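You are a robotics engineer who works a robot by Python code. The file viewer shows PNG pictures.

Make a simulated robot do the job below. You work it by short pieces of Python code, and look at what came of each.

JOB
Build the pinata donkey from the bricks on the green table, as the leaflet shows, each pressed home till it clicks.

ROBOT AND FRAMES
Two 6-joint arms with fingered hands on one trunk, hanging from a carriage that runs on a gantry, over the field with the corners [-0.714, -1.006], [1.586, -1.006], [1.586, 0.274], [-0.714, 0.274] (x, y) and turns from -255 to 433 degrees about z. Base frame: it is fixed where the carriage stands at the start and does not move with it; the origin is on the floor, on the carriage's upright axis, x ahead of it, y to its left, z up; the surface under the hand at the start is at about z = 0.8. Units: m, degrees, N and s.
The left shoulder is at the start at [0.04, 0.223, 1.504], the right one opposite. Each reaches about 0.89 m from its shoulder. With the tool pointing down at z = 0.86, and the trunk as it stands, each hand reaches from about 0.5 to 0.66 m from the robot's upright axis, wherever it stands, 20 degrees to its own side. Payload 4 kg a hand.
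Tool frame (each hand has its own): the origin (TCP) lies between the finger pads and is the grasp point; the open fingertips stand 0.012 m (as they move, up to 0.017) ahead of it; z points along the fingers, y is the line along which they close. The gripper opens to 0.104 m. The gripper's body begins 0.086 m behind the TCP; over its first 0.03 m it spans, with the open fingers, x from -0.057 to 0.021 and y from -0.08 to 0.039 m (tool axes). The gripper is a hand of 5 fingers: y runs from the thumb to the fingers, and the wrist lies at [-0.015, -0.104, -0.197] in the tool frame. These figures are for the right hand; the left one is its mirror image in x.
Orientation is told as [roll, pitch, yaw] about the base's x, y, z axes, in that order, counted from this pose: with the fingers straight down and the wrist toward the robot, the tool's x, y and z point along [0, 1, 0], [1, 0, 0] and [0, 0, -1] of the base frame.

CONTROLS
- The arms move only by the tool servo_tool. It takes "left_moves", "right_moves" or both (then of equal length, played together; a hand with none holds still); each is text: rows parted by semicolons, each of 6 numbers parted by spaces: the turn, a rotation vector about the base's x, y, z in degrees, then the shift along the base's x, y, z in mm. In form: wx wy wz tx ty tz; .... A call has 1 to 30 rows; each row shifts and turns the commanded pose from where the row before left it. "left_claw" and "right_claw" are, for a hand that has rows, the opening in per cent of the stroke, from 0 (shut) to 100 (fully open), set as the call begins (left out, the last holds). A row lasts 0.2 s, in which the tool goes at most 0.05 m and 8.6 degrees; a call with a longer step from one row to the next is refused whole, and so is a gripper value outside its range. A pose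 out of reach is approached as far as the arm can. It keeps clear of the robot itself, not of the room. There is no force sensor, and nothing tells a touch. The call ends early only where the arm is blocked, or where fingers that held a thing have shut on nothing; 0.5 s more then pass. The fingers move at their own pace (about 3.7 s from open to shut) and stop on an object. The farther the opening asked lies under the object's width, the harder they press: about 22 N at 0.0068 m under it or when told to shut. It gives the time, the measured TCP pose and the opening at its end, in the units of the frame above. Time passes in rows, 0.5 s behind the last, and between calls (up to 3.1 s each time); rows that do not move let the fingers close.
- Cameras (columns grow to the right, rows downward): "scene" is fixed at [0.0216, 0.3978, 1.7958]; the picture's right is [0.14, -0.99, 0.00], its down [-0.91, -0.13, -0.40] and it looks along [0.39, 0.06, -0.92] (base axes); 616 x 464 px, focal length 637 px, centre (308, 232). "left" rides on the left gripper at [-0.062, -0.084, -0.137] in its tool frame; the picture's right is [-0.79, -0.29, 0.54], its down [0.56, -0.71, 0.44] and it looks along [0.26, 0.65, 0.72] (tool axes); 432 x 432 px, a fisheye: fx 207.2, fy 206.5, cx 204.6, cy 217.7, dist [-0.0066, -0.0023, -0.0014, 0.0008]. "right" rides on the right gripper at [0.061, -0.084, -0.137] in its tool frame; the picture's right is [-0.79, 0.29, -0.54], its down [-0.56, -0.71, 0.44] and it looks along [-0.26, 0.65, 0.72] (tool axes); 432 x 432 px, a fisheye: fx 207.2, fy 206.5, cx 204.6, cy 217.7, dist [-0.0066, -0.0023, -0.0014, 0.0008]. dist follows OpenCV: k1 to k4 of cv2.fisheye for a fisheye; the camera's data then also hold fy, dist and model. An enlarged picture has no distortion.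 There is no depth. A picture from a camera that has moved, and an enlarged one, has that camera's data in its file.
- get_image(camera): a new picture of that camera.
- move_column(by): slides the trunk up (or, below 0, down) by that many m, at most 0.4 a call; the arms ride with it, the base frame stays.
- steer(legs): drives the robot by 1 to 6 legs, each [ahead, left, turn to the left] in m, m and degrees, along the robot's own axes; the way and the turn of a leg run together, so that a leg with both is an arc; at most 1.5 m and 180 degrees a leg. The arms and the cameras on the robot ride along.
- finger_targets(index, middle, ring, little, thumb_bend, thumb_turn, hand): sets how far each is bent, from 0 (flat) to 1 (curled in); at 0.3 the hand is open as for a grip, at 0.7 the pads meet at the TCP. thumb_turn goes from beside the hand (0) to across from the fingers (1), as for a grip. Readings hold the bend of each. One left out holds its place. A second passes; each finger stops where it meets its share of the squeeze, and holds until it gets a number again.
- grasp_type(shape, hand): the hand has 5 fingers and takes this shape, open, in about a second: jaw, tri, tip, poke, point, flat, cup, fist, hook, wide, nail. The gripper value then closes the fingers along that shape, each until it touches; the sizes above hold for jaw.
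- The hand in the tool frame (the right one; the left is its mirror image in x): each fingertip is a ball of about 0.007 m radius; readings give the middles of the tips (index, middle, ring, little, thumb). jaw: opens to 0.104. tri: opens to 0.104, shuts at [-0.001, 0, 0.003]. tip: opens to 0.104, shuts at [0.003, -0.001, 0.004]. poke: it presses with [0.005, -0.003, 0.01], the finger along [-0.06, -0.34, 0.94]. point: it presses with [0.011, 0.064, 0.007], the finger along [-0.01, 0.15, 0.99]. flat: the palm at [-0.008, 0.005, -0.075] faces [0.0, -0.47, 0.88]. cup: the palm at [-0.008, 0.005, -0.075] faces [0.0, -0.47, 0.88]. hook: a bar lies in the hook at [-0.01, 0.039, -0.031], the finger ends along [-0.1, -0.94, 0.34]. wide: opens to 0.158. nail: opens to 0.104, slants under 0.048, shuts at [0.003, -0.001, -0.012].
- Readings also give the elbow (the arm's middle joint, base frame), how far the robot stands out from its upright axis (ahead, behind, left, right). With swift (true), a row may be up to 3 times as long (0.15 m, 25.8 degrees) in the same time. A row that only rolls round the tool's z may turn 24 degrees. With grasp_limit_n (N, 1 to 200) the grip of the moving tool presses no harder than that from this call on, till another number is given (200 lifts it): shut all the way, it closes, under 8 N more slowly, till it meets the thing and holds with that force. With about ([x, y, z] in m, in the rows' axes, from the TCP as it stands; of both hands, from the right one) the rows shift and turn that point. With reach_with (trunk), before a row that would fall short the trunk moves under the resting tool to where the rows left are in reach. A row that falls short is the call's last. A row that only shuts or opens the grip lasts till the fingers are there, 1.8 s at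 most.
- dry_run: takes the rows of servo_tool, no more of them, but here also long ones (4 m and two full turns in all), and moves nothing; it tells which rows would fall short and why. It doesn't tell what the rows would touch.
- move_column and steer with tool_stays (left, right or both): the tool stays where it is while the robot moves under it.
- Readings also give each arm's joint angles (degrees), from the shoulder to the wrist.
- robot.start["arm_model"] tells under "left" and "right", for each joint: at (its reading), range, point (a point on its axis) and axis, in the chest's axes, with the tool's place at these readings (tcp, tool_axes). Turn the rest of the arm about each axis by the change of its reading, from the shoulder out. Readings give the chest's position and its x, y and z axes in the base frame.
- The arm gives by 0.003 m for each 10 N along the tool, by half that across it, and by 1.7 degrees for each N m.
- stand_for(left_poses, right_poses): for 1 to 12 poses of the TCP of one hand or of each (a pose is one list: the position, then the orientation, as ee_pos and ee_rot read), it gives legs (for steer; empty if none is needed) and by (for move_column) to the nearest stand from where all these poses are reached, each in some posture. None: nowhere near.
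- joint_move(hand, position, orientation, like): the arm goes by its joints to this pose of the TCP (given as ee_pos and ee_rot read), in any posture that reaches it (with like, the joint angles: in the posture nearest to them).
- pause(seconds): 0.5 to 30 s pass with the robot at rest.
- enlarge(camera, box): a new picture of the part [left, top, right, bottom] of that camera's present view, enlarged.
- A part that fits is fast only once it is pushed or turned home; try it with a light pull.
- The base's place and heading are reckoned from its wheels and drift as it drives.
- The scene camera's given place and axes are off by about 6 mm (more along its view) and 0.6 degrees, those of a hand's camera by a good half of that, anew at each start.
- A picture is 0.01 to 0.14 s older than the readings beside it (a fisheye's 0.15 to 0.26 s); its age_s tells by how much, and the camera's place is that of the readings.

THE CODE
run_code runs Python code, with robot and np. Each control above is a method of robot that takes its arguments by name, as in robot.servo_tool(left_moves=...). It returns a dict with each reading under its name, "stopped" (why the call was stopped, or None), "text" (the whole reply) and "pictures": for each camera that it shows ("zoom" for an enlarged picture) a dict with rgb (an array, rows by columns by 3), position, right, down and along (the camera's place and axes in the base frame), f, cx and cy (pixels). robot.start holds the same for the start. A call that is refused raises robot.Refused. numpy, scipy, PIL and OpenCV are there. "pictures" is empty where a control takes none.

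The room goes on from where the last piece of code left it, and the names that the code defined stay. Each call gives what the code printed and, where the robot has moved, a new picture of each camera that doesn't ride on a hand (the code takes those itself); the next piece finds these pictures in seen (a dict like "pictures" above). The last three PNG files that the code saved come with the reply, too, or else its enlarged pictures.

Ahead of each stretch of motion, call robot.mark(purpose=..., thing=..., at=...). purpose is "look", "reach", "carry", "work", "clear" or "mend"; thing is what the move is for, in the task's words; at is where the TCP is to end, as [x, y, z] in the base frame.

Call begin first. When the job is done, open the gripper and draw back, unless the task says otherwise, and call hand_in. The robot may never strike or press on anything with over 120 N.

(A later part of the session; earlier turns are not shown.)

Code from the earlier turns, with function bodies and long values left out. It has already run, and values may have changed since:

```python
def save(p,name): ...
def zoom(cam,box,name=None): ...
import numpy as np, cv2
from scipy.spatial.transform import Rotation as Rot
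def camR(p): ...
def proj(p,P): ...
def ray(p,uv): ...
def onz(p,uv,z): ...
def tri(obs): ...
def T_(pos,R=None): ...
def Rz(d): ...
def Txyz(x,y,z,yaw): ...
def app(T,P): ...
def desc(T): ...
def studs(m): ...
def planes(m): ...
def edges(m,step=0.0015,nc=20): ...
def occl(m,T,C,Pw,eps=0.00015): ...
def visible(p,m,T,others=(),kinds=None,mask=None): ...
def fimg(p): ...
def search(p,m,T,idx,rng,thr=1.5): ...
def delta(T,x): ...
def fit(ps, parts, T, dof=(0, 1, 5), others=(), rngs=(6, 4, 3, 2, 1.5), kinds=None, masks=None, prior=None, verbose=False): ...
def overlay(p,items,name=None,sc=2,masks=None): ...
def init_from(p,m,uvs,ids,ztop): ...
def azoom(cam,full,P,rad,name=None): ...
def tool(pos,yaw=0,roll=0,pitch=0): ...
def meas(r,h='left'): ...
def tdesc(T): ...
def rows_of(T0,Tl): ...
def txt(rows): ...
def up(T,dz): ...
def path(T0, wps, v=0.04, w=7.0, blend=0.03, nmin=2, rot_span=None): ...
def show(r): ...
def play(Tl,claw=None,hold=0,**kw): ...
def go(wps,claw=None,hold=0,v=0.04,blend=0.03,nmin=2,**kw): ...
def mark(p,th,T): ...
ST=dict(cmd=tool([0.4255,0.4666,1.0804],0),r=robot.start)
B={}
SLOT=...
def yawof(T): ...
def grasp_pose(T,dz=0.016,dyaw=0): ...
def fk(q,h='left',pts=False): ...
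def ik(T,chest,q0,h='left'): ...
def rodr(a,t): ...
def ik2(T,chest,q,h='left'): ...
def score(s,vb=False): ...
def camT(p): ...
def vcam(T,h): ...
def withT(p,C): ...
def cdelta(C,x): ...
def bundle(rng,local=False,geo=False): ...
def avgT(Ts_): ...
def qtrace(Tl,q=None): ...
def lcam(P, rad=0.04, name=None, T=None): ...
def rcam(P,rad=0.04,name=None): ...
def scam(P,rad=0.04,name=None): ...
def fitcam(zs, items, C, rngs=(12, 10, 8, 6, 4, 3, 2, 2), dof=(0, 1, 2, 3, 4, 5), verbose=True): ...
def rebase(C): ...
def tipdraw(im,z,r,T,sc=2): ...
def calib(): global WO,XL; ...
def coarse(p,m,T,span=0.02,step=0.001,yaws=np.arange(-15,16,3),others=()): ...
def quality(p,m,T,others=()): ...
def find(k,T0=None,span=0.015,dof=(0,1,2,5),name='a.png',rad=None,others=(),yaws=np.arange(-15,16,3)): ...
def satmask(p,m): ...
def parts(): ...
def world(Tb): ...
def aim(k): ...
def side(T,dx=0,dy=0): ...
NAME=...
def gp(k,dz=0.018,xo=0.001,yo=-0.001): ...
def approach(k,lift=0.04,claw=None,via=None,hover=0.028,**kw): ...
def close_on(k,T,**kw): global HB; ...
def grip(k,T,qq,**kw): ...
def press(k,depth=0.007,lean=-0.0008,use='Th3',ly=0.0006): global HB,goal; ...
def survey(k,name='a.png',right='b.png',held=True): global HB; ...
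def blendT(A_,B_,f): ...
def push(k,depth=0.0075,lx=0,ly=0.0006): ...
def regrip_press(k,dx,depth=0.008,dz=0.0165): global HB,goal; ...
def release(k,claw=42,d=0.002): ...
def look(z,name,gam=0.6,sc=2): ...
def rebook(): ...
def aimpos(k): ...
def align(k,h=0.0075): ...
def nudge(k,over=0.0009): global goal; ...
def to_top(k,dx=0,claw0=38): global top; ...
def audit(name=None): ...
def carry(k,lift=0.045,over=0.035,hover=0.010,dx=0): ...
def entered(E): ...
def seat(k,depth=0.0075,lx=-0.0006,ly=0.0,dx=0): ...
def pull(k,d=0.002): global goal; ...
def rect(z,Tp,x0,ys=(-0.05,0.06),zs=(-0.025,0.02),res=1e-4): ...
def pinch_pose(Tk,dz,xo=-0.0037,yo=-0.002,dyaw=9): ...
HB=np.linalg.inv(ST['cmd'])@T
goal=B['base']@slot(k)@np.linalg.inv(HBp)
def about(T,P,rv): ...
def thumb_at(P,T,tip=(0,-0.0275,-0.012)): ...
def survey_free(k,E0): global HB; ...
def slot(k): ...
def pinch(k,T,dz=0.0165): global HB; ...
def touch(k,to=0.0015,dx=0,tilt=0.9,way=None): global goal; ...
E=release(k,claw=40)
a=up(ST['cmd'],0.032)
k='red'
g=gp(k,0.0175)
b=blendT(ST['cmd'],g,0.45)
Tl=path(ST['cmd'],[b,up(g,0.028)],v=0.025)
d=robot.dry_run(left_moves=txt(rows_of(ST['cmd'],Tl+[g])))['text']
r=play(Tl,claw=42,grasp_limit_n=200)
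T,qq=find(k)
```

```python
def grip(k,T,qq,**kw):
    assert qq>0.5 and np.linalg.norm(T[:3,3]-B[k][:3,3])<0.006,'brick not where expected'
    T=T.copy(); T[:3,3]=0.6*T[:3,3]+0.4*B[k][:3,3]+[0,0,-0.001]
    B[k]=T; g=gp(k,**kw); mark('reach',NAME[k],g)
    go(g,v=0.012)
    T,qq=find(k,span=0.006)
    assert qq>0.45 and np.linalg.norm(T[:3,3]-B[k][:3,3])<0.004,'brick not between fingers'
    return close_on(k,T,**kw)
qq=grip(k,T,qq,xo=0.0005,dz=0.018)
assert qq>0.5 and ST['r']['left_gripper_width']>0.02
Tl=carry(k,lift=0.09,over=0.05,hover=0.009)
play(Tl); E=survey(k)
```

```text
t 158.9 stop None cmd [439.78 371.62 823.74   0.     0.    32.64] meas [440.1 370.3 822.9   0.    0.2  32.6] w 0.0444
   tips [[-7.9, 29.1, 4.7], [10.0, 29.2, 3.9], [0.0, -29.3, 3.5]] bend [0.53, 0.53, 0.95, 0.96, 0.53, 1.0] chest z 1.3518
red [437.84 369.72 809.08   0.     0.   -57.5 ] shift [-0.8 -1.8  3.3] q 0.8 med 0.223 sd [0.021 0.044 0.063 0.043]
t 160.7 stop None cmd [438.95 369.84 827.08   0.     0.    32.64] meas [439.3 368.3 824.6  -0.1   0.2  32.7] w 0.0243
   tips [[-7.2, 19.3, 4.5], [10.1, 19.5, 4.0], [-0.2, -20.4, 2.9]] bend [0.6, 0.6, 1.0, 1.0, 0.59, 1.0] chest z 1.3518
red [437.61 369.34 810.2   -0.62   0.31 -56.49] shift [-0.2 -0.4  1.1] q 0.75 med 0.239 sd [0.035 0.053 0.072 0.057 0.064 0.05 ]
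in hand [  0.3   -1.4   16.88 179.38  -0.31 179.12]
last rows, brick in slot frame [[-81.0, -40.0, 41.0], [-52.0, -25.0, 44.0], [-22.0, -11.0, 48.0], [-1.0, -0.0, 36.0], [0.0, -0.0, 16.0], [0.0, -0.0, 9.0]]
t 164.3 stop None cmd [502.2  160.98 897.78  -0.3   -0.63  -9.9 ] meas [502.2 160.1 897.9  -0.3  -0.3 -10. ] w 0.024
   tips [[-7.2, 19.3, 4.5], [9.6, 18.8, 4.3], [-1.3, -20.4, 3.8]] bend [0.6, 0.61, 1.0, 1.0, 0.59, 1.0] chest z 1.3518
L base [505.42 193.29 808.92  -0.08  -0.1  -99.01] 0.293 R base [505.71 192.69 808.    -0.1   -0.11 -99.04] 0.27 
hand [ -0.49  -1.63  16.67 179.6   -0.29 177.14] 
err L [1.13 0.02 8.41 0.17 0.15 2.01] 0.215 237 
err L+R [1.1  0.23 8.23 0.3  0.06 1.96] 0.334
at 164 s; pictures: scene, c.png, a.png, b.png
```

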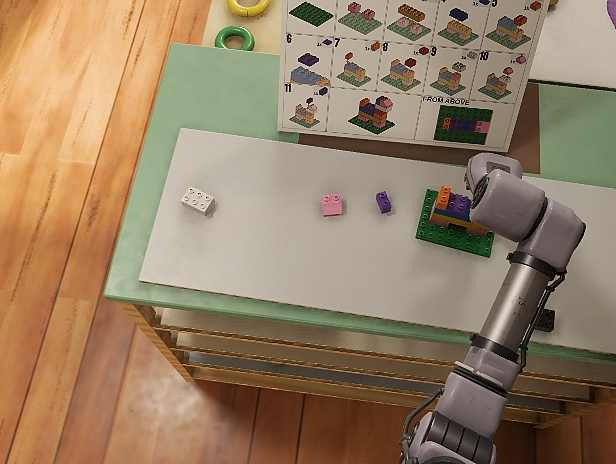

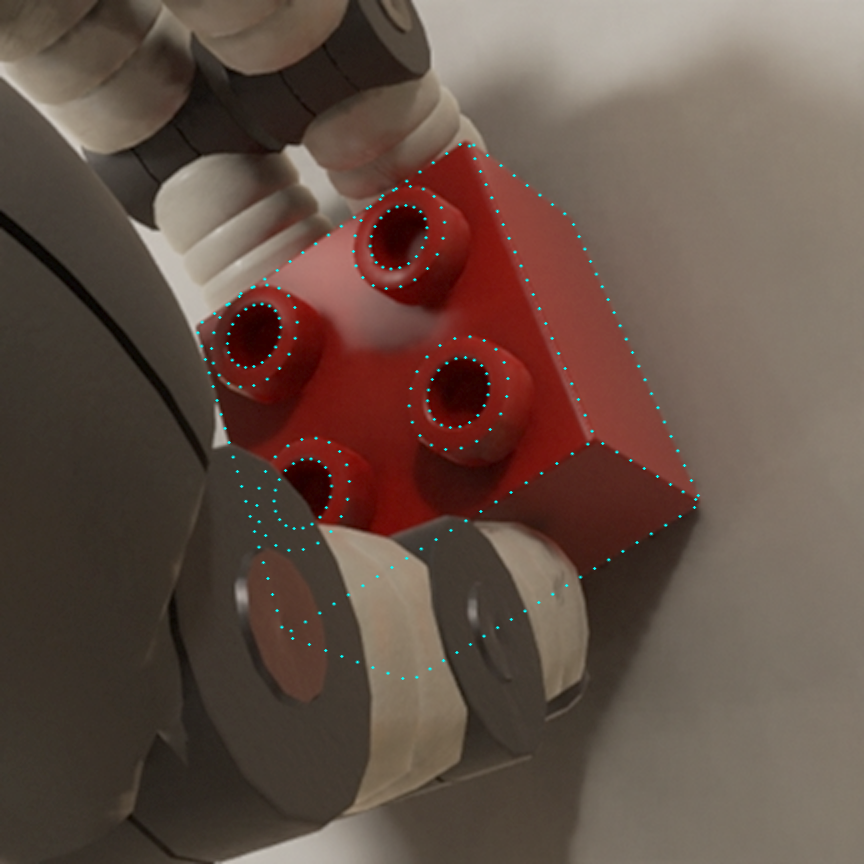

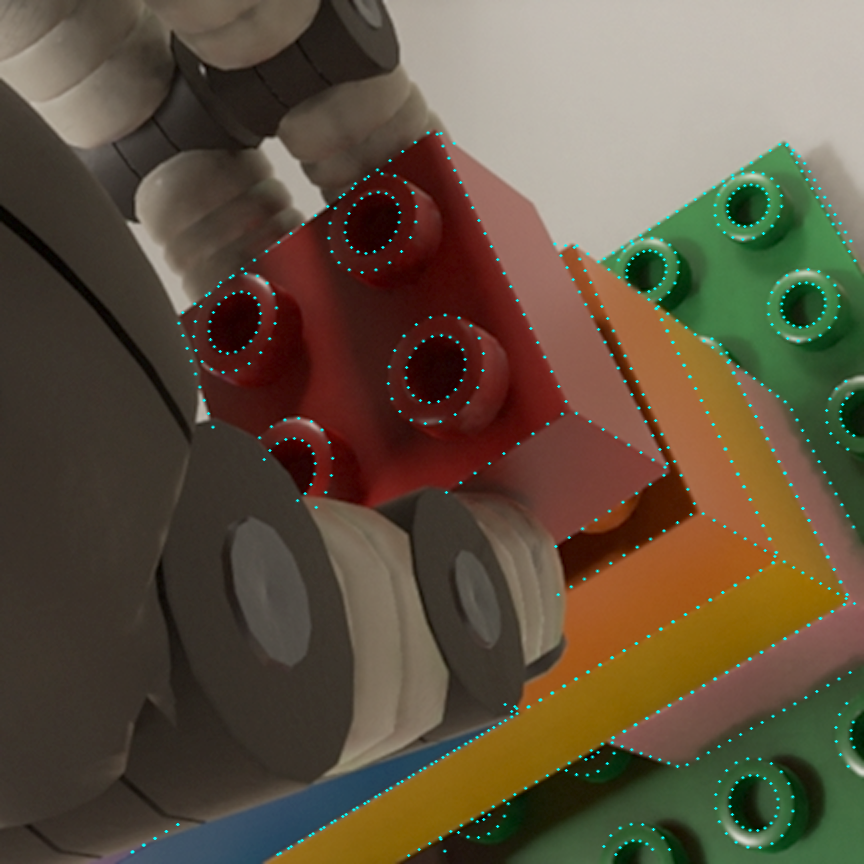

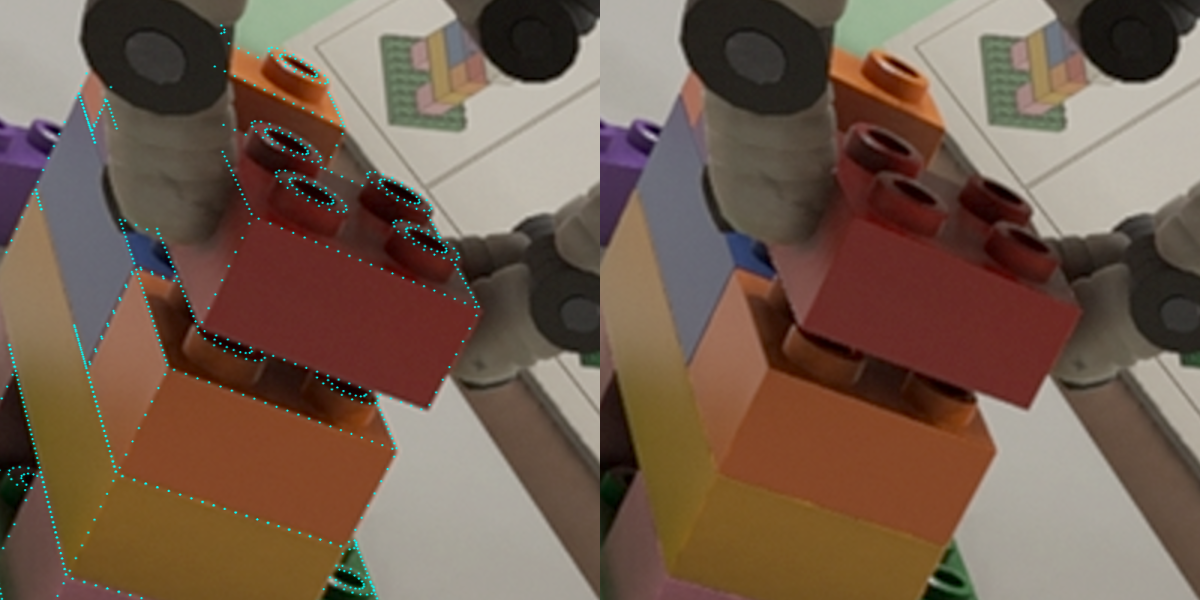

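```python
E=seat(k,depth=0.008,lx=0.0002,dx=0.0003)
```

```text
t 165.4 stop None cmd [502.09 161.73 891.05  -0.3   -0.64 -11.87] meas [503.2 160.8 891.3  -0.2  -0.9 -11.9] w 0.0239
   tips [[-7.2, 19.3, 4.5], [9.6, 18.8, 4.3], [0.2, -20.7, 3.0]] bend [0.61, 0.61, 1.0, 1.0, 0.59, 1.0] chest z 1.3519
L base [504.37 192.6  806.03  -0.53  -0.26 -98.97] 0.292 R base [505.76 192.47 808.1   -0.1   -0.13 -99.02] 0.264 
hand [ -0.01  -1.62  16.7  179.44   0.05 178.68] 
err L [-0.82  0.3   4.35  0.58 -0.05 -1.58] 0.197 239 
err L+R [-0.83  0.38  4.28  0.59 -0.09 -1.58] 0.291
t 166.5 stop None cmd [501.58 160.98 890.42  -0.3   -0.64 -11.87] meas [502.5 160.5 892.6  -0.1  -0.9 -11.9] w 0.0239
   tips [[-7.2, 19.3, 4.5], [9.6, 18.8, 4.3], [0.2, -20.7, 3.0]] bend [0.61, 0.61, 1.0, 1.0, 0.59, 1.0] chest z 1.3519
L base [504.52 192.96 806.05  -0.57  -0.3  -98.97] 0.296 R base [505.52 192.62 807.95  -0.11  -0.13 -99.02] 0.256 
hand [  0.17  -1.56  16.56 179.29  -0.2  178.84] 
err L [ 0.22 -0.09  3.7   0.42  0.23 -1.7 ] 0.204 241 
err L+R [ 0.25 -0.06  3.74  0.48  0.21 -1.73] 0.298
t 167.6 stop None cmd [501.55 160.78 881.55  -0.3   -0.64 -11.87] meas [501.7 159.2 888.4  -0.2  -1.  -11.8] w 0.0241
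   tips [[-6.7, 19.1, 2.8], [9.7, 18.5, 4.4], [-0.2, -22.7, 2.9]] bend [0.61, 0.62, 1.0, 1.0, 0.59, 1.0] chest z 1.3519
L base [503.43 192.57 801.96  -0.69  -0.26 -99.13] 0.304 R base [505.6  192.68 807.9   -0.13  -0.13 -99.02] 0.264 
hand [ -0.21  -2.69  15.63 178.79   0.05 177.46] 
err L [ 0.14 -0.26 -0.04  0.1  -0.06 -0.18] 0.246 244 
err L+R [ 0.14 -0.2  -0.09  0.1  -0.12 -0.2 ] 0.299
at 168 s; pictures: scene, a.png, b.png
```

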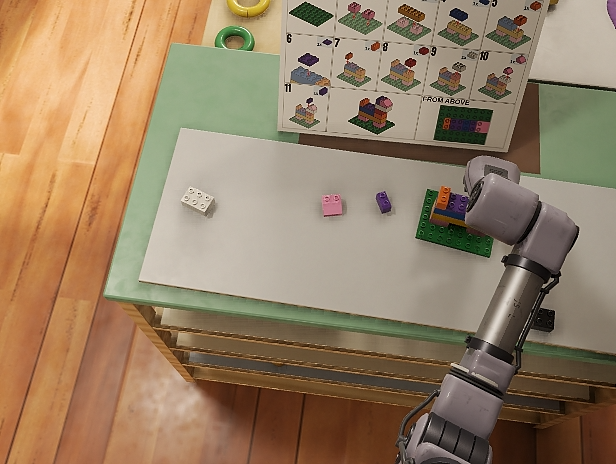

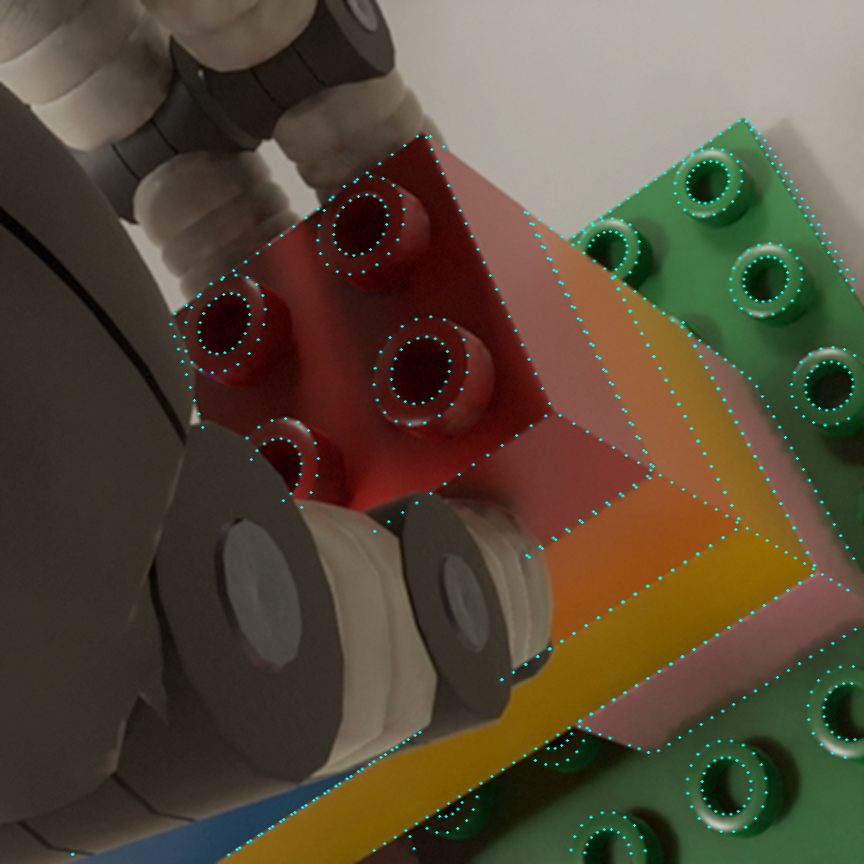

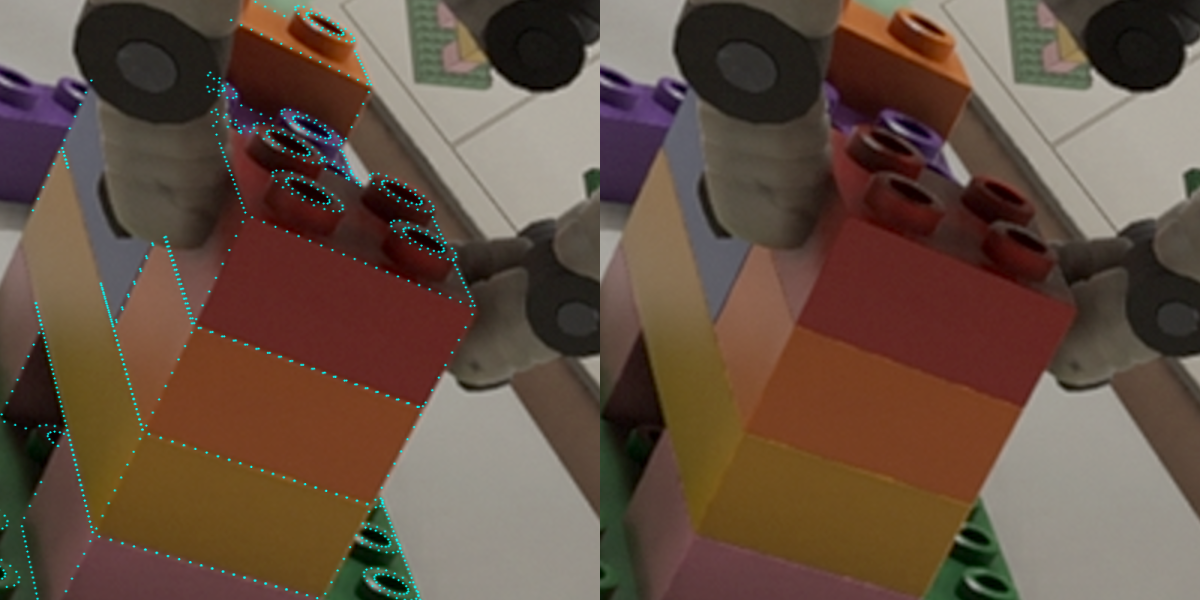

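```python
k='red'
E=pull(k)
print(E[2,3])
```

```text
t 168.6 stop None cmd [501.85 160.73 889.98  -0.3   -0.64 -11.87] meas [501.4 158.7 889.7  -0.2  -0.7 -11.9] w 0.0239
   tips [[-6.8, 19.7, 3.3], [10.0, 19.1, 3.6], [-0.2, -22.7, 2.9]] bend [0.61, 0.61, 1.0, 1.0, 0.59, 1.0] chest z 1.3518
L base [ 505.33  191.83  809.21   -0.13   -0.68 -100.25] 0.31 R base [ 505.09  190.98  808.72    0.2    -0.51 -100.27] 0.266 
hand [ -0.13  -2.22  16.6  179.38   0.56 178.5 ] 
err L [ 0.18 -0.29 -0.02  0.08 -0.21 -0.14] 0.243 243 
err L+R [ 0.15 -0.18 -0.11  0.13 -0.19 -0.14] 0.289
-0.00010791608283411414
at 169 s; pictures: scene, a.png, b.png
```

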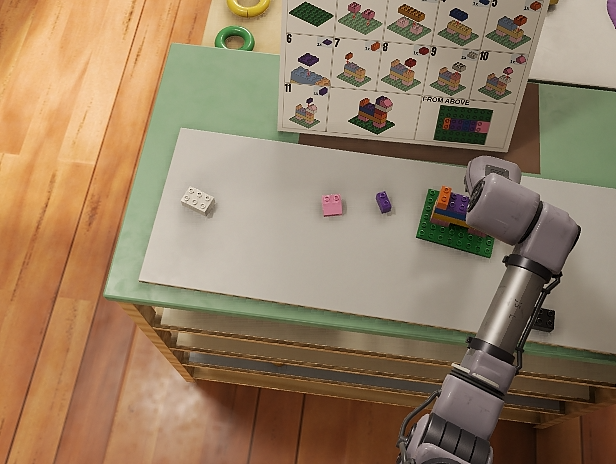

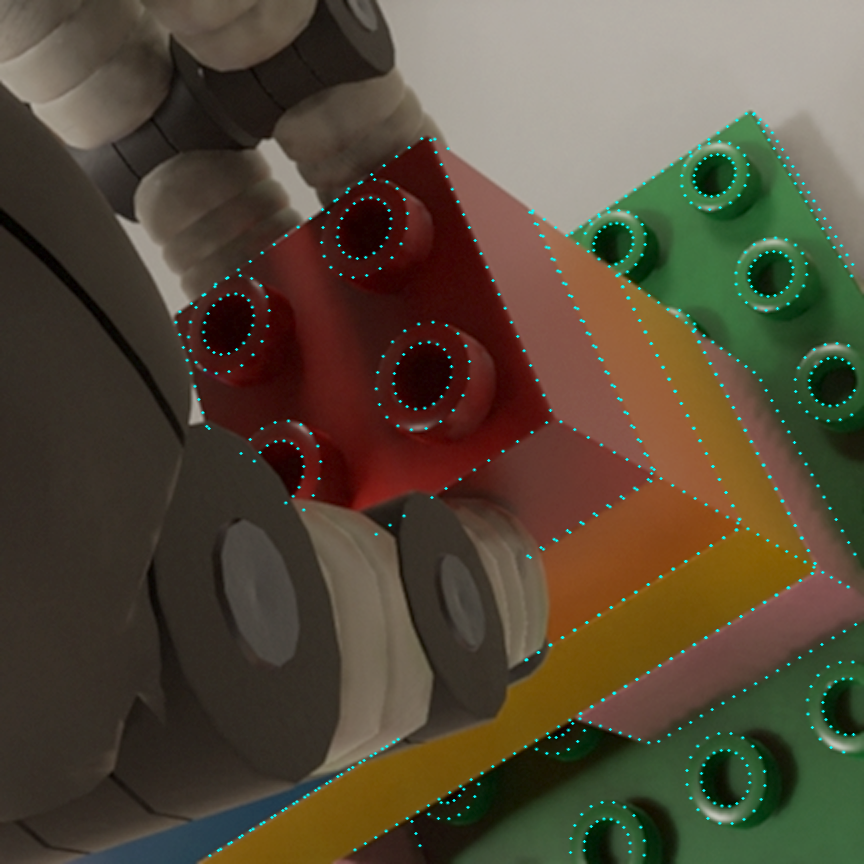

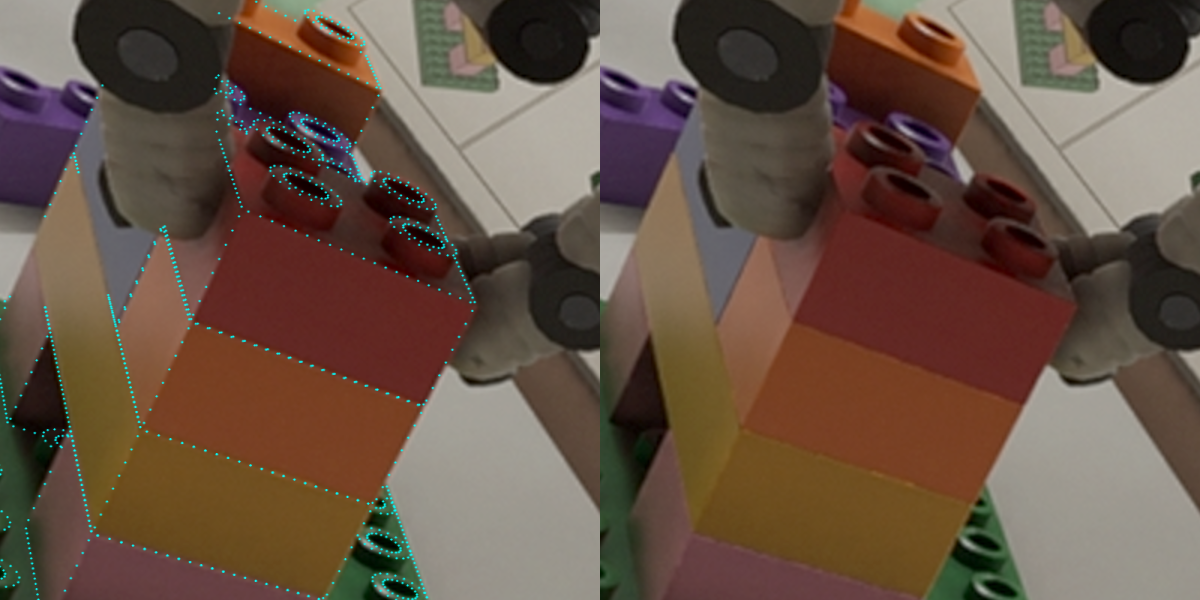

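```python
E=release(k); rebook()
import inspect
```

```text
t 169.9 stop None cmd [501.85 160.73 887.68  -0.3   -0.64 -11.87] meas [502.3 159.5 888.2  -0.2  -0.7 -11.9] w 0.0424
   tips [[-7.7, 28.6, 3.4], [10.2, 29.4, 4.4], [0.5, -29.7, 3.0]] bend [0.53, 0.53, 0.98, 0.99, 0.54, 1.0] chest z 1.3518
L base [504.52 192.1  807.36  -0.54  -0.26 -99.95] 0.298 R base [ 505.44  191.78  807.86   -0.12   -0.13 -100.01] 0.269 
hand [ -0.13  -2.22  16.6  179.38   0.56 178.5 ] 
err L [ 0.08 -0.   -0.18  0.27 -0.24 -0.2 ] 0.254 267 
err L+R [ 0.11 -0.09 -0.09  0.16 -0.2  -0.12] 0.277
rebook [ 0.9251 -0.3197  0.6368]
at 170 s; pictures: scene, a.png, b.png
```

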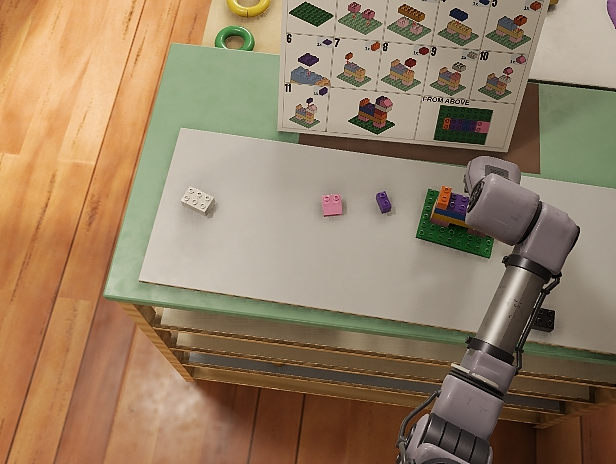

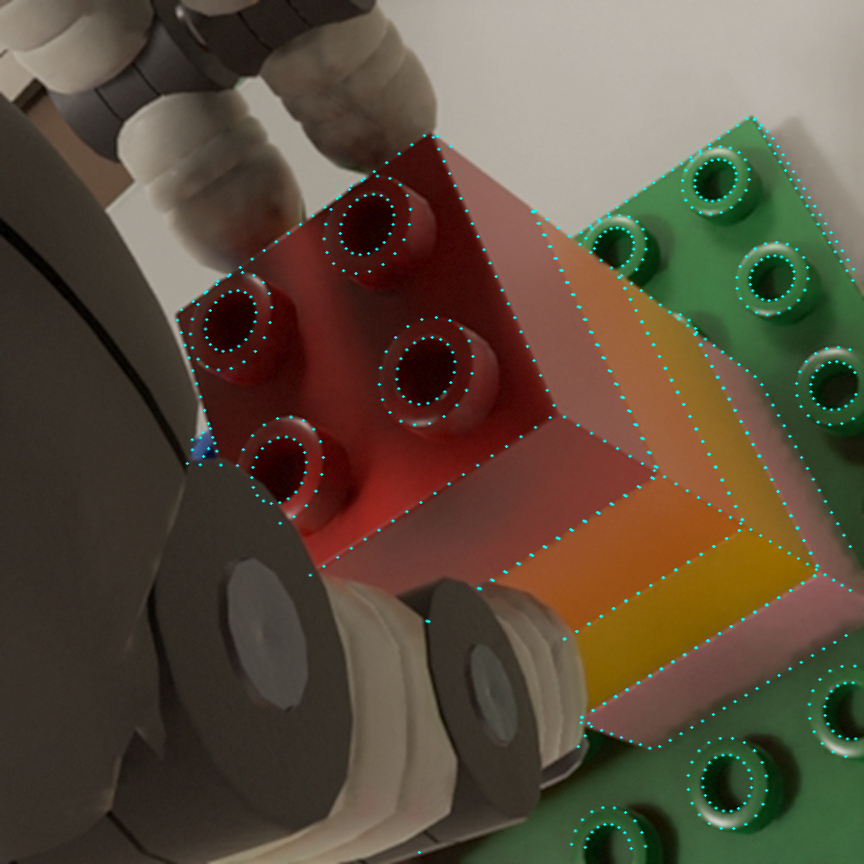

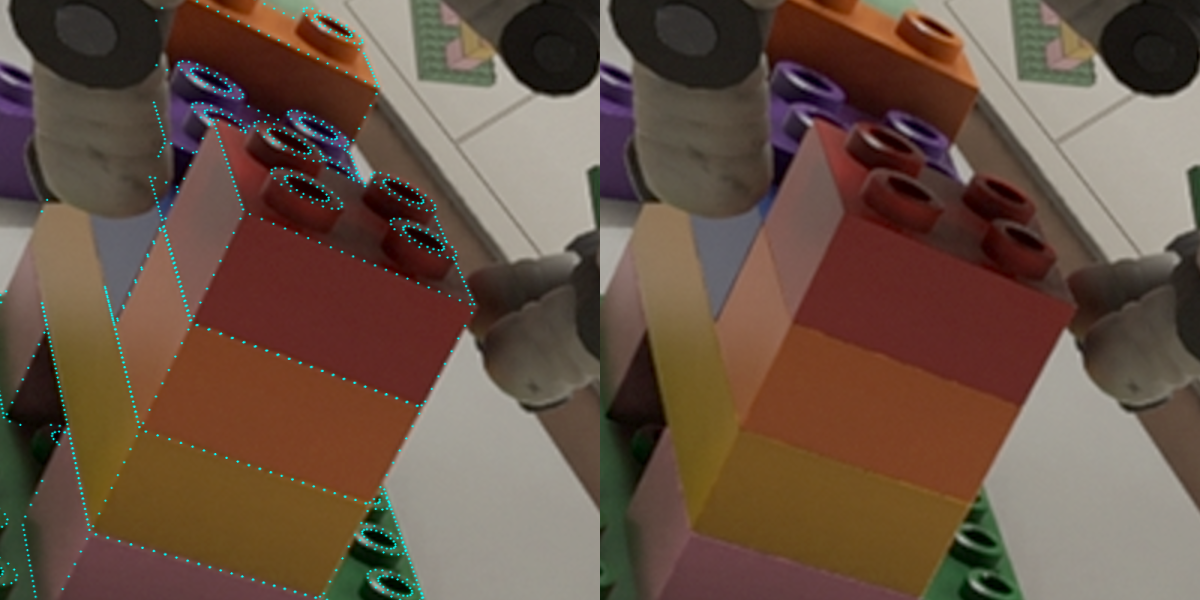

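```python
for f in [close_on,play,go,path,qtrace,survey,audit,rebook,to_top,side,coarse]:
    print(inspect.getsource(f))
k='white'
print(list(B.keys()), SLOT, NAME)
g=gp(k,dz=0.018,xo=-0.007)
print('brick in tool',desc(np.linalg.inv(g)@B[k]), 'tool in brick', desc(np.linalg.inv(B[k])@g))
a=up(ST['cmd'],0.045)
Tl=path(ST['cmd'],[a,tool([0.50,0.33,0.935],-14),up(g,0.028)],v=0.045,blend=0.015)
print(robot.dry_run(left_moves=txt(rows_of(ST['cmd'],Tl+[g])))['text'])
print(qtrace(Tl+[g]))
for T in Tl: print(tdesc(T))
```

```text
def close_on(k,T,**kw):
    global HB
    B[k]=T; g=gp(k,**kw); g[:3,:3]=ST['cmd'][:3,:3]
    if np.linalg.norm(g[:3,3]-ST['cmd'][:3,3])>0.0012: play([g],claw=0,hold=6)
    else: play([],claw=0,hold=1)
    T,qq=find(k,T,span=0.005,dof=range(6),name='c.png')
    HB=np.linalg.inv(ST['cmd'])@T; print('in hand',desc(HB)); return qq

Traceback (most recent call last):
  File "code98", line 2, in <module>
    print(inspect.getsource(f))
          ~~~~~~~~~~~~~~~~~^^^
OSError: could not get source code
at 170 s; pictures: none, as the robot has not moved
```

```python
k='white'
print(list(B.keys()), SLOT, NAME)
g=gp(k,dz=0.018,xo=-0.007)
print('brick in tool',desc(np.linalg.inv(g)@B[k]), 'tool in brick', desc(np.linalg.inv(B[k])@g))
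a=up(ST['cmd'],0.045)
Tl=path(ST['cmd'],[a,tool([0.50,0.33,0.935],-14),up(g,0.028)],v=0.045,blend=0.015)
print(robot.dry_run(left_moves=txt(rows_of(ST['cmd'],Tl+[g])))['text'])
print(qtrace(Tl+[g]))
for T in Tl: print(tdesc(T))
```

```text
['white', 'blue', 'pinkA', 'plate', 'ear', 'red', 'orange', 'tail', 'yellow', 'pinkB', 'black', 'base', 'slope'] {'pinkA': (1.5, 0), 'pinkB': (5.5, 0), 'yellow': (3.5, 1), 'blue': (2.5, 2), 'orange': (5.5, 2), 'plate': (2.5, 3), 'tail': (1, 3), 'red': (5.5, 3), 'white': (6, 4), 'slope': (6.5, 5), 'ear': (5, 5)} {'pinkA': 'first pink 2x2 brick (leg)', 'pinkB': 'second pink 2x2 brick (leg)', 'yellow': 'yellow 2x6 brick (belly)', 'blue': 'blue 2x4 brick (back)', 'orange': 'orange 2x2 brick (chest)', 'plate': 'purple 2x2 plate (saddle)', 'tail': 'orange 1x2 brick (tail)', 'red': 'red 2x2 brick (neck)', 'white': 'white 2x3 brick (head)', 'slope': 'pink slope brick (nose)', 'ear': 'purple 1x2 brick (ears)'}
brick in tool [ -7.  -1.  18. 180.   0. 180.] tool in brick [ -7.   1.  18. 180.   0. 180.]
every row is in reach
left fingertips at the last pose, as now bent (base frame): [[0.511, 0.626, 0.821], [0.517, 0.643, 0.821], [0.49, 0.671, 0.885], [0.492, 0.686, 0.89], [0.458, 0.654, 0.822]]
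   [503. 160. 897.  -0.  -1. -12.] [ 18.  -2.  88.  -7. -68.   9.] 0.1
   [503. 161. 923.  -0.  -1. -12.] [ 19.  -2.  91.  -7. -73.   8.] 0.0
   [502. 200. 934.  -0.  -0. -12.] [ 17.   4.  96.  -0. -76.   8.] 0.0
   [501. 243. 934.  -0.  -0. -13.] [ 15.  12.  98.   7. -76.   8.] 0.0
   [501. 287. 935.  -0.  -0. -13.] [ 12.  20. 100.  14. -74.  10.] 0.0
   [500. 330. 934.  -0.  -0. -14.] [  8.  28. 100.  22. -71.  11.] 0.0
   [498. 372. 924.  -0.  -0. -15.] [  5.  35.  99.  29. -65.  11.] 0.0
   [497. 414. 913.  -0.  -0. -16.] [  1.  42.  96.  37. -59.  10.] 0.0
   [495. 456. 903.  -0.  -0. -16.] [ -2.  48.  92.  44. -52.   6.] 0.1
   [493. 498. 892.  -0.  -0. -17.] [ -4.  52.  86.  52. -47.  -0.] 0.0
   [492. 540. 881.  -0.  -0. -18.] [ -4.  55.  79.  62. -44. -10.] 0.0
   [490. 582. 870.  -0.  -0. -19.] [ -1.  56.  70.  71. -43. -22.] 0.0
   [489. 617. 861.  -0.  -0. -19.] [  4.  56.  60.  79. -45. -35.] 0.0
   [488. 638. 856.  -0.  -0. -20.] [  9.  55.  51.  82. -47. -44.] 0.0
   [488. 645. 854.   0.   0. -20.] [ 12.  55.  47.  83. -48. -48.] 0.0
   [488. 645. 826.   0.   0. -20.] [ 22.  51.  33.  81. -49. -59.] 0.0
[ 21.813   51.0215  33.0233  81.476  -49.2085 -59.0022]
[502.77 160.41 896.99  -0.3   -0.64 -11.87]
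[502.76 161.07 922.92  -0.3   -0.63 -11.88]
[502.12 200.16 933.71  -0.23  -0.49 -12.37]
[501.41 243.48 934.14  -0.15  -0.33 -12.91]
[500.71 286.8  934.57  -0.07  -0.16 -13.46]
[499.89 330.07 933.79  -0.01  -0.02 -14.03]
[498.34 372.25 924.13  -0.    -0.   -14.76]
[496.69 414.18 913.34  -0.    -0.   -15.52]
[495.05 456.11 902.55  -0.    -0.   -16.27]
[493.4  498.05 891.76  -0.    -0.   -17.03]
[491.75 539.98 880.97  -0.    -0.   -17.78]
[490.1  581.91 870.18  -0.    -0.   -18.54]
[488.73 616.85 861.19  -0.    -0.   -19.17]
[487.91 637.82 855.8   -0.    -0.   -19.54]
[487.63 644.81 854.     0.     0.   -19.67]
at 170 s; pictures: scene
```

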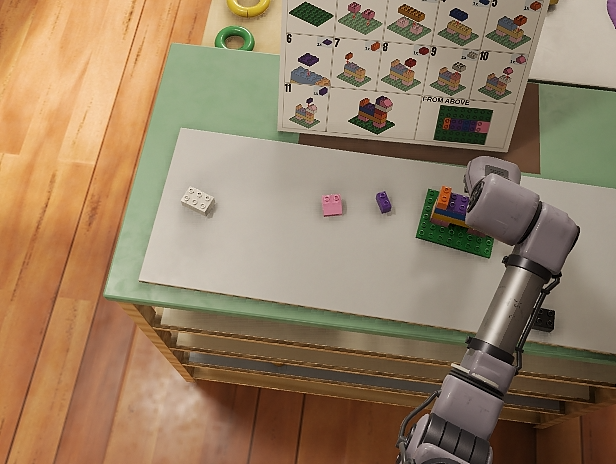

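```python
T,qq=approach(k,lift=0.045,via=[tool([0.50,0.33,0.935],-14)],dz=0.018,xo=-0.007)
print('in tool',desc(np.linalg.inv(ST['cmd'])@T))
zz=audit('b.png')
```

```text
t 173.4 stop None cmd [487.63 644.81 854.     0.     0.   -19.67] meas [486.8 643.4 851.5  -0.2   0.1 -19.9] w 0.0434
   tips [[-7.7, 28.6, 3.4], [10.2, 29.4, 4.4], [0.5, -29.7, 3.0]] bend [0.53, 0.53, 0.95, 0.96, 0.53, 1.0] chest z 1.3518
white [ 482.84  639.15  808.98    0.      0.   -109.63] shift [-1.5  0.6  1. ] q 0.88 med 0.196 sd [0.027 0.009 0.047 0.026]
in tool [ -6.94  -2.61  45.02 180.     0.   179.96]
base [ 505.39  192.06  808.52    0.      0.   -100.  ] 0.189 1244
base [505.26 191.96 807.94   0.     0.   -99.99] 0.224 1418
   pinkA [-0.03 -0.02 -0.01 -0.49  0.25  0.22] 164 [0.024 0.015 0.05  0.06  0.065 0.042]
   pinkB [-0.12 -0.06  0.19 -0.55  0.01  0.43] 156 [0.036 0.056 0.064 0.18  0.117 0.107]
   yellow [-0.01  0.02  0.29 -0.17 -0.    0.06] 389 [0.023 0.02  0.039 0.046 0.051 0.025]
   blue [ 0.01  0.28 -0.31  0.18 -0.19  0.06] 294 [0.07  0.037 0.143 0.106 0.177 0.067]
   orange [ 0.09  0.18  0.16 -0.03 -0.5  -0.06] 192 [0.016 0.032 0.02  0.081 0.049 0.045]
   plate [-0.1   0.1  -0.11 -0.31  0.15  0.06] 465 [0.033 0.036 0.045 0.192 0.132 0.108]
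   tail [-0.11  0.2  -0.19 -0.25  0.1  -0.06] 366 [0.058 0.032 0.041 0.101 0.146 0.101]
   red [-0.07  0.25 -0.03  0.2  -0.09 -0.05] 603 [0.035 0.026 0.027 0.073 0.093 0.064]
at 173 s; pictures: scene, a.png, b.png
```

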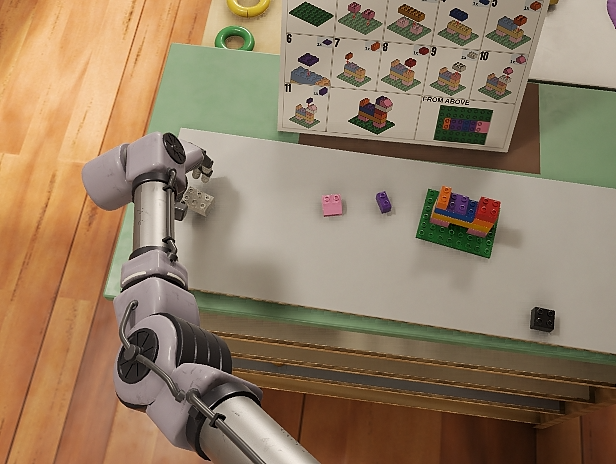

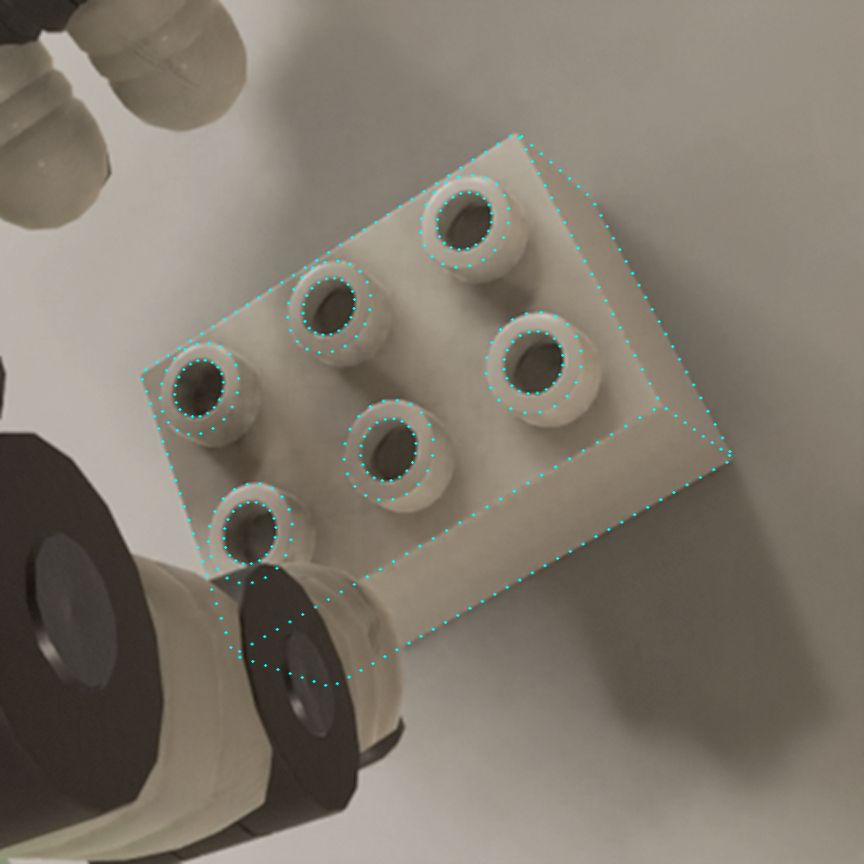

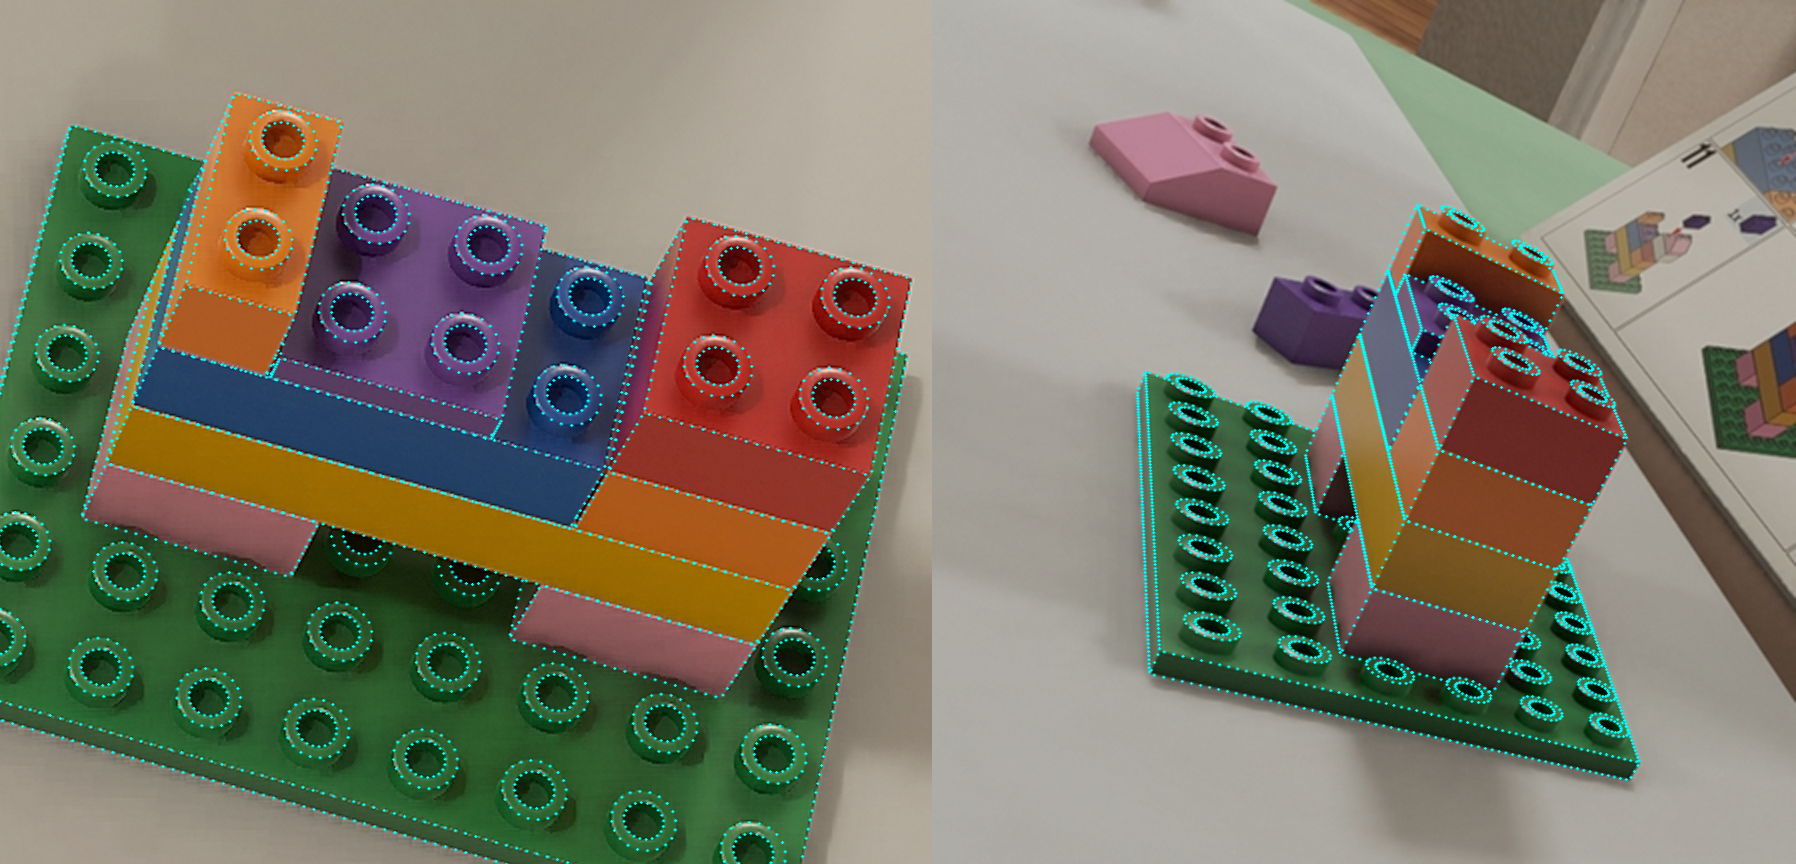

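```python
qq=grip(k,T,qq,xo=-0.007,dz=0.018)
```

```text
t 174.6 stop None cmd [486.73 645.17 825.59   0.     0.   -19.63] meas [486.  643.3 825.7  -0.1   0.1 -19.8] w 0.0434
   tips [[-7.7, 28.6, 3.4], [10.2, 29.4, 4.4], [0.5, -29.7, 3.0]] bend [0.53, 0.53, 0.95, 0.96, 0.53, 1.0] chest z 1.3518
white [ 483.25  640.23  807.83    0.      0.   -109.55] shift [-0.2  1.3  0.2] q 0.78 med 0.242 sd [0.041 0.011 0.06  0.035]
t 176.5 stop None cmd [486.54 646.49 825.83   0.     0.   -19.63] meas [486.3 644.6 826.   -0.1   0.2 -19.8] w 0.0243
   tips [[-7.1, 20.8, 4.1], [9.8, 19.3, 3.4], [0.5, -22.0, 3.0]] bend [0.61, 0.61, 1.0, 1.0, 0.59, 1.0] chest z 1.3518
white [ 482.7   640.1   809.12   -0.32   -0.18 -107.16] shift [-0.6 -0.1  1.3] q 0.76 med 0.218 sd [0.038 0.017 0.051 0.045 0.051 0.036]
in hand [ -7.31  -1.47  16.71 179.68   0.18 177.54]
at 176 s; pictures: scene, a.png, c.png
```

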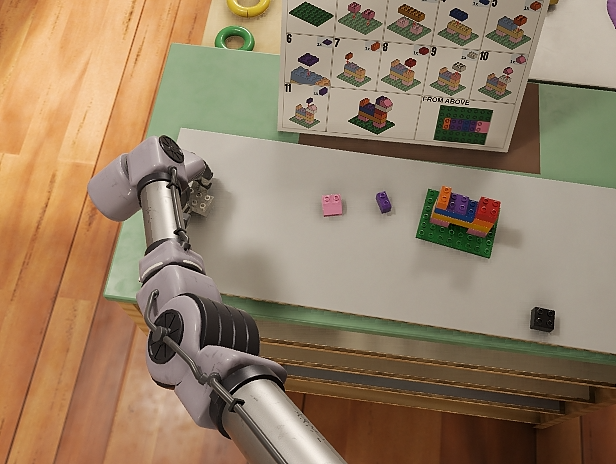

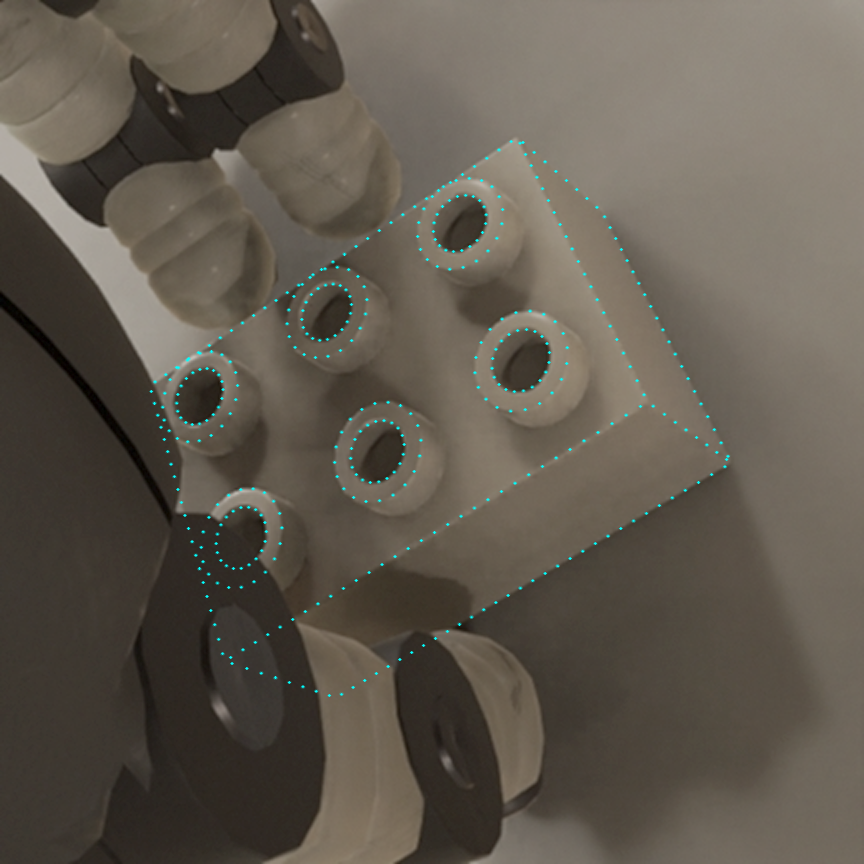

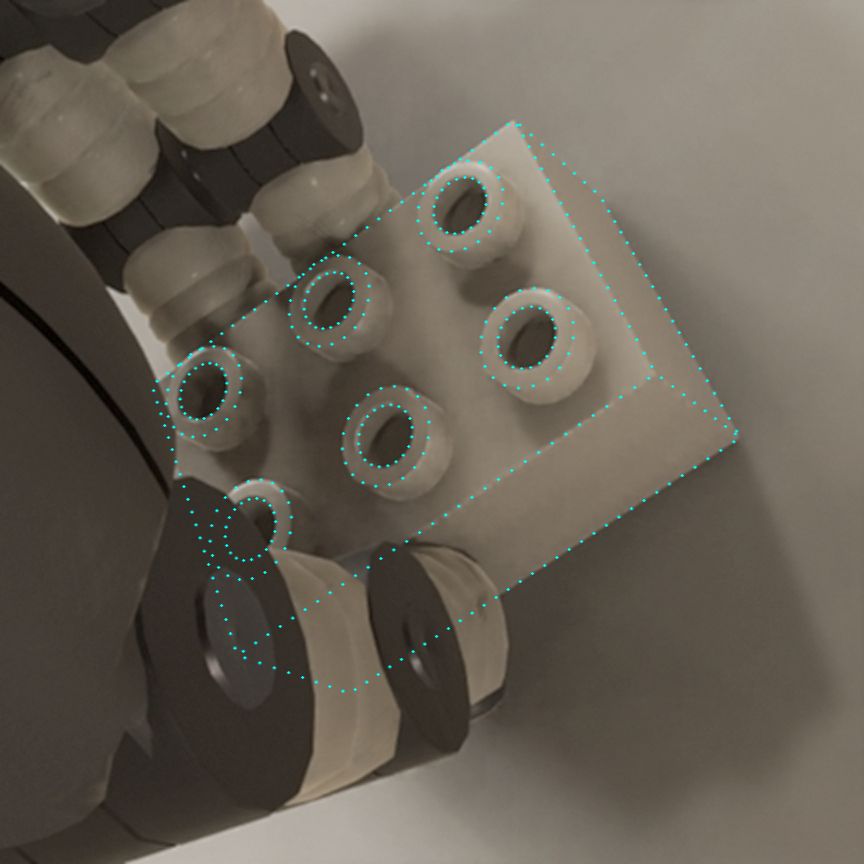

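```python
Tl=carry(k,lift=0.045,over=0.032,hover=0.010)
qtrace(Tl)
for T in Tl: print(desc(T@HB))
```

```text
last rows, brick in slot frame [[-135.0, -28.0, 12.0], [-92.0, -19.0, 19.0], [-49.0, -10.0, 25.0], [-13.0, -3.0, 30.0], [0.0, -0.0, 17.0], [0.0, -0.0, 10.0]]
   [487. 646. 835.   0.   0. -20.] [ 18.  52.  39.  82. -49. -55.] 0.0
   [487. 644. 861.   0.  -0. -20.] [  9.  56.  51.  83. -48. -45.] 0.0
   [488. 604. 877.   0.  -0. -19.] [ -0.  58.  67.  77. -43. -28.] 0.0
   [489. 561. 883.   0.  -0. -18.] [ -4.  57.  77.  67. -43. -14.] 0.0
   [491. 517. 889.   0.  -0. -18.] [ -5.  54.  84.  57. -45.  -4.] 0.0
   [492. 473. 895.   0.  -0. -17.] [ -3.  50.  90.  47. -49.   3.] 0.0
   [493. 429. 902.   0.  -0. -16.] [ -1.  44.  94.  39. -55.   7.] 0.0
   [495. 385. 908.   0.  -0. -16.] [  3.  37.  97.  31. -61.   9.] 0.1
   [496. 341. 914.   0.  -0. -15.] [  6.  29.  98.  24. -67.   9.] 0.0
   [497. 297. 920.   0.  -0. -14.] [ 10.  21.  99.  16. -71.   9.] 0.0
   [499. 253. 926.   0.  -0. -14.] [ 13.  13.  98.   9. -74.   8.] 0.0
   [500. 210. 933.   0.  -0. -13.] [ 16.   6.  96.   1. -76.   7.] 0.0
   [501. 173. 938.   0.  -0. -13.] [ 19.  -0.  94.  -5. -76.   7.] 0.0
   [502. 159. 925.   0.  -0. -12.] [ 19.  -2.  91.  -7. -73.   7.] 0.0
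   [502. 159. 918.   0.  -0. -12.] [ 19.  -2.  90.  -7. -72.   7.] 0.1
[ 482.7   640.1   817.99   -0.32   -0.18 -107.16]
[ 482.78  637.7   844.2    -0.32   -0.18 -107.13]
[ 484.09  598.02  860.07   -0.3    -0.17 -106.55]
[ 485.53  554.11  866.28   -0.27   -0.15 -105.9 ]
[ 486.98  510.21  872.49   -0.24   -0.13 -105.26]
[ 488.43  466.3   878.7    -0.21   -0.11 -104.61]
[ 489.87  422.39  884.91   -0.18   -0.1  -103.97]
[ 491.32  378.49  891.12   -0.15   -0.08 -103.32]
[ 492.77  334.58  897.33   -0.12   -0.06 -102.68]
[ 494.22  290.68  903.54   -0.09   -0.05 -102.03]
[ 495.67  246.78  909.75   -0.06   -0.03 -101.39]
[ 497.12  202.88  915.96   -0.03   -0.02 -100.74]
[ 498.33  166.26  920.81   -0.01   -0.   -100.21]
[ 498.78  152.54  908.47    0.      0.   -100.  ]
[ 498.78  152.54  901.08    0.      0.   -100.  ]
at 176 s; pictures: scene
```

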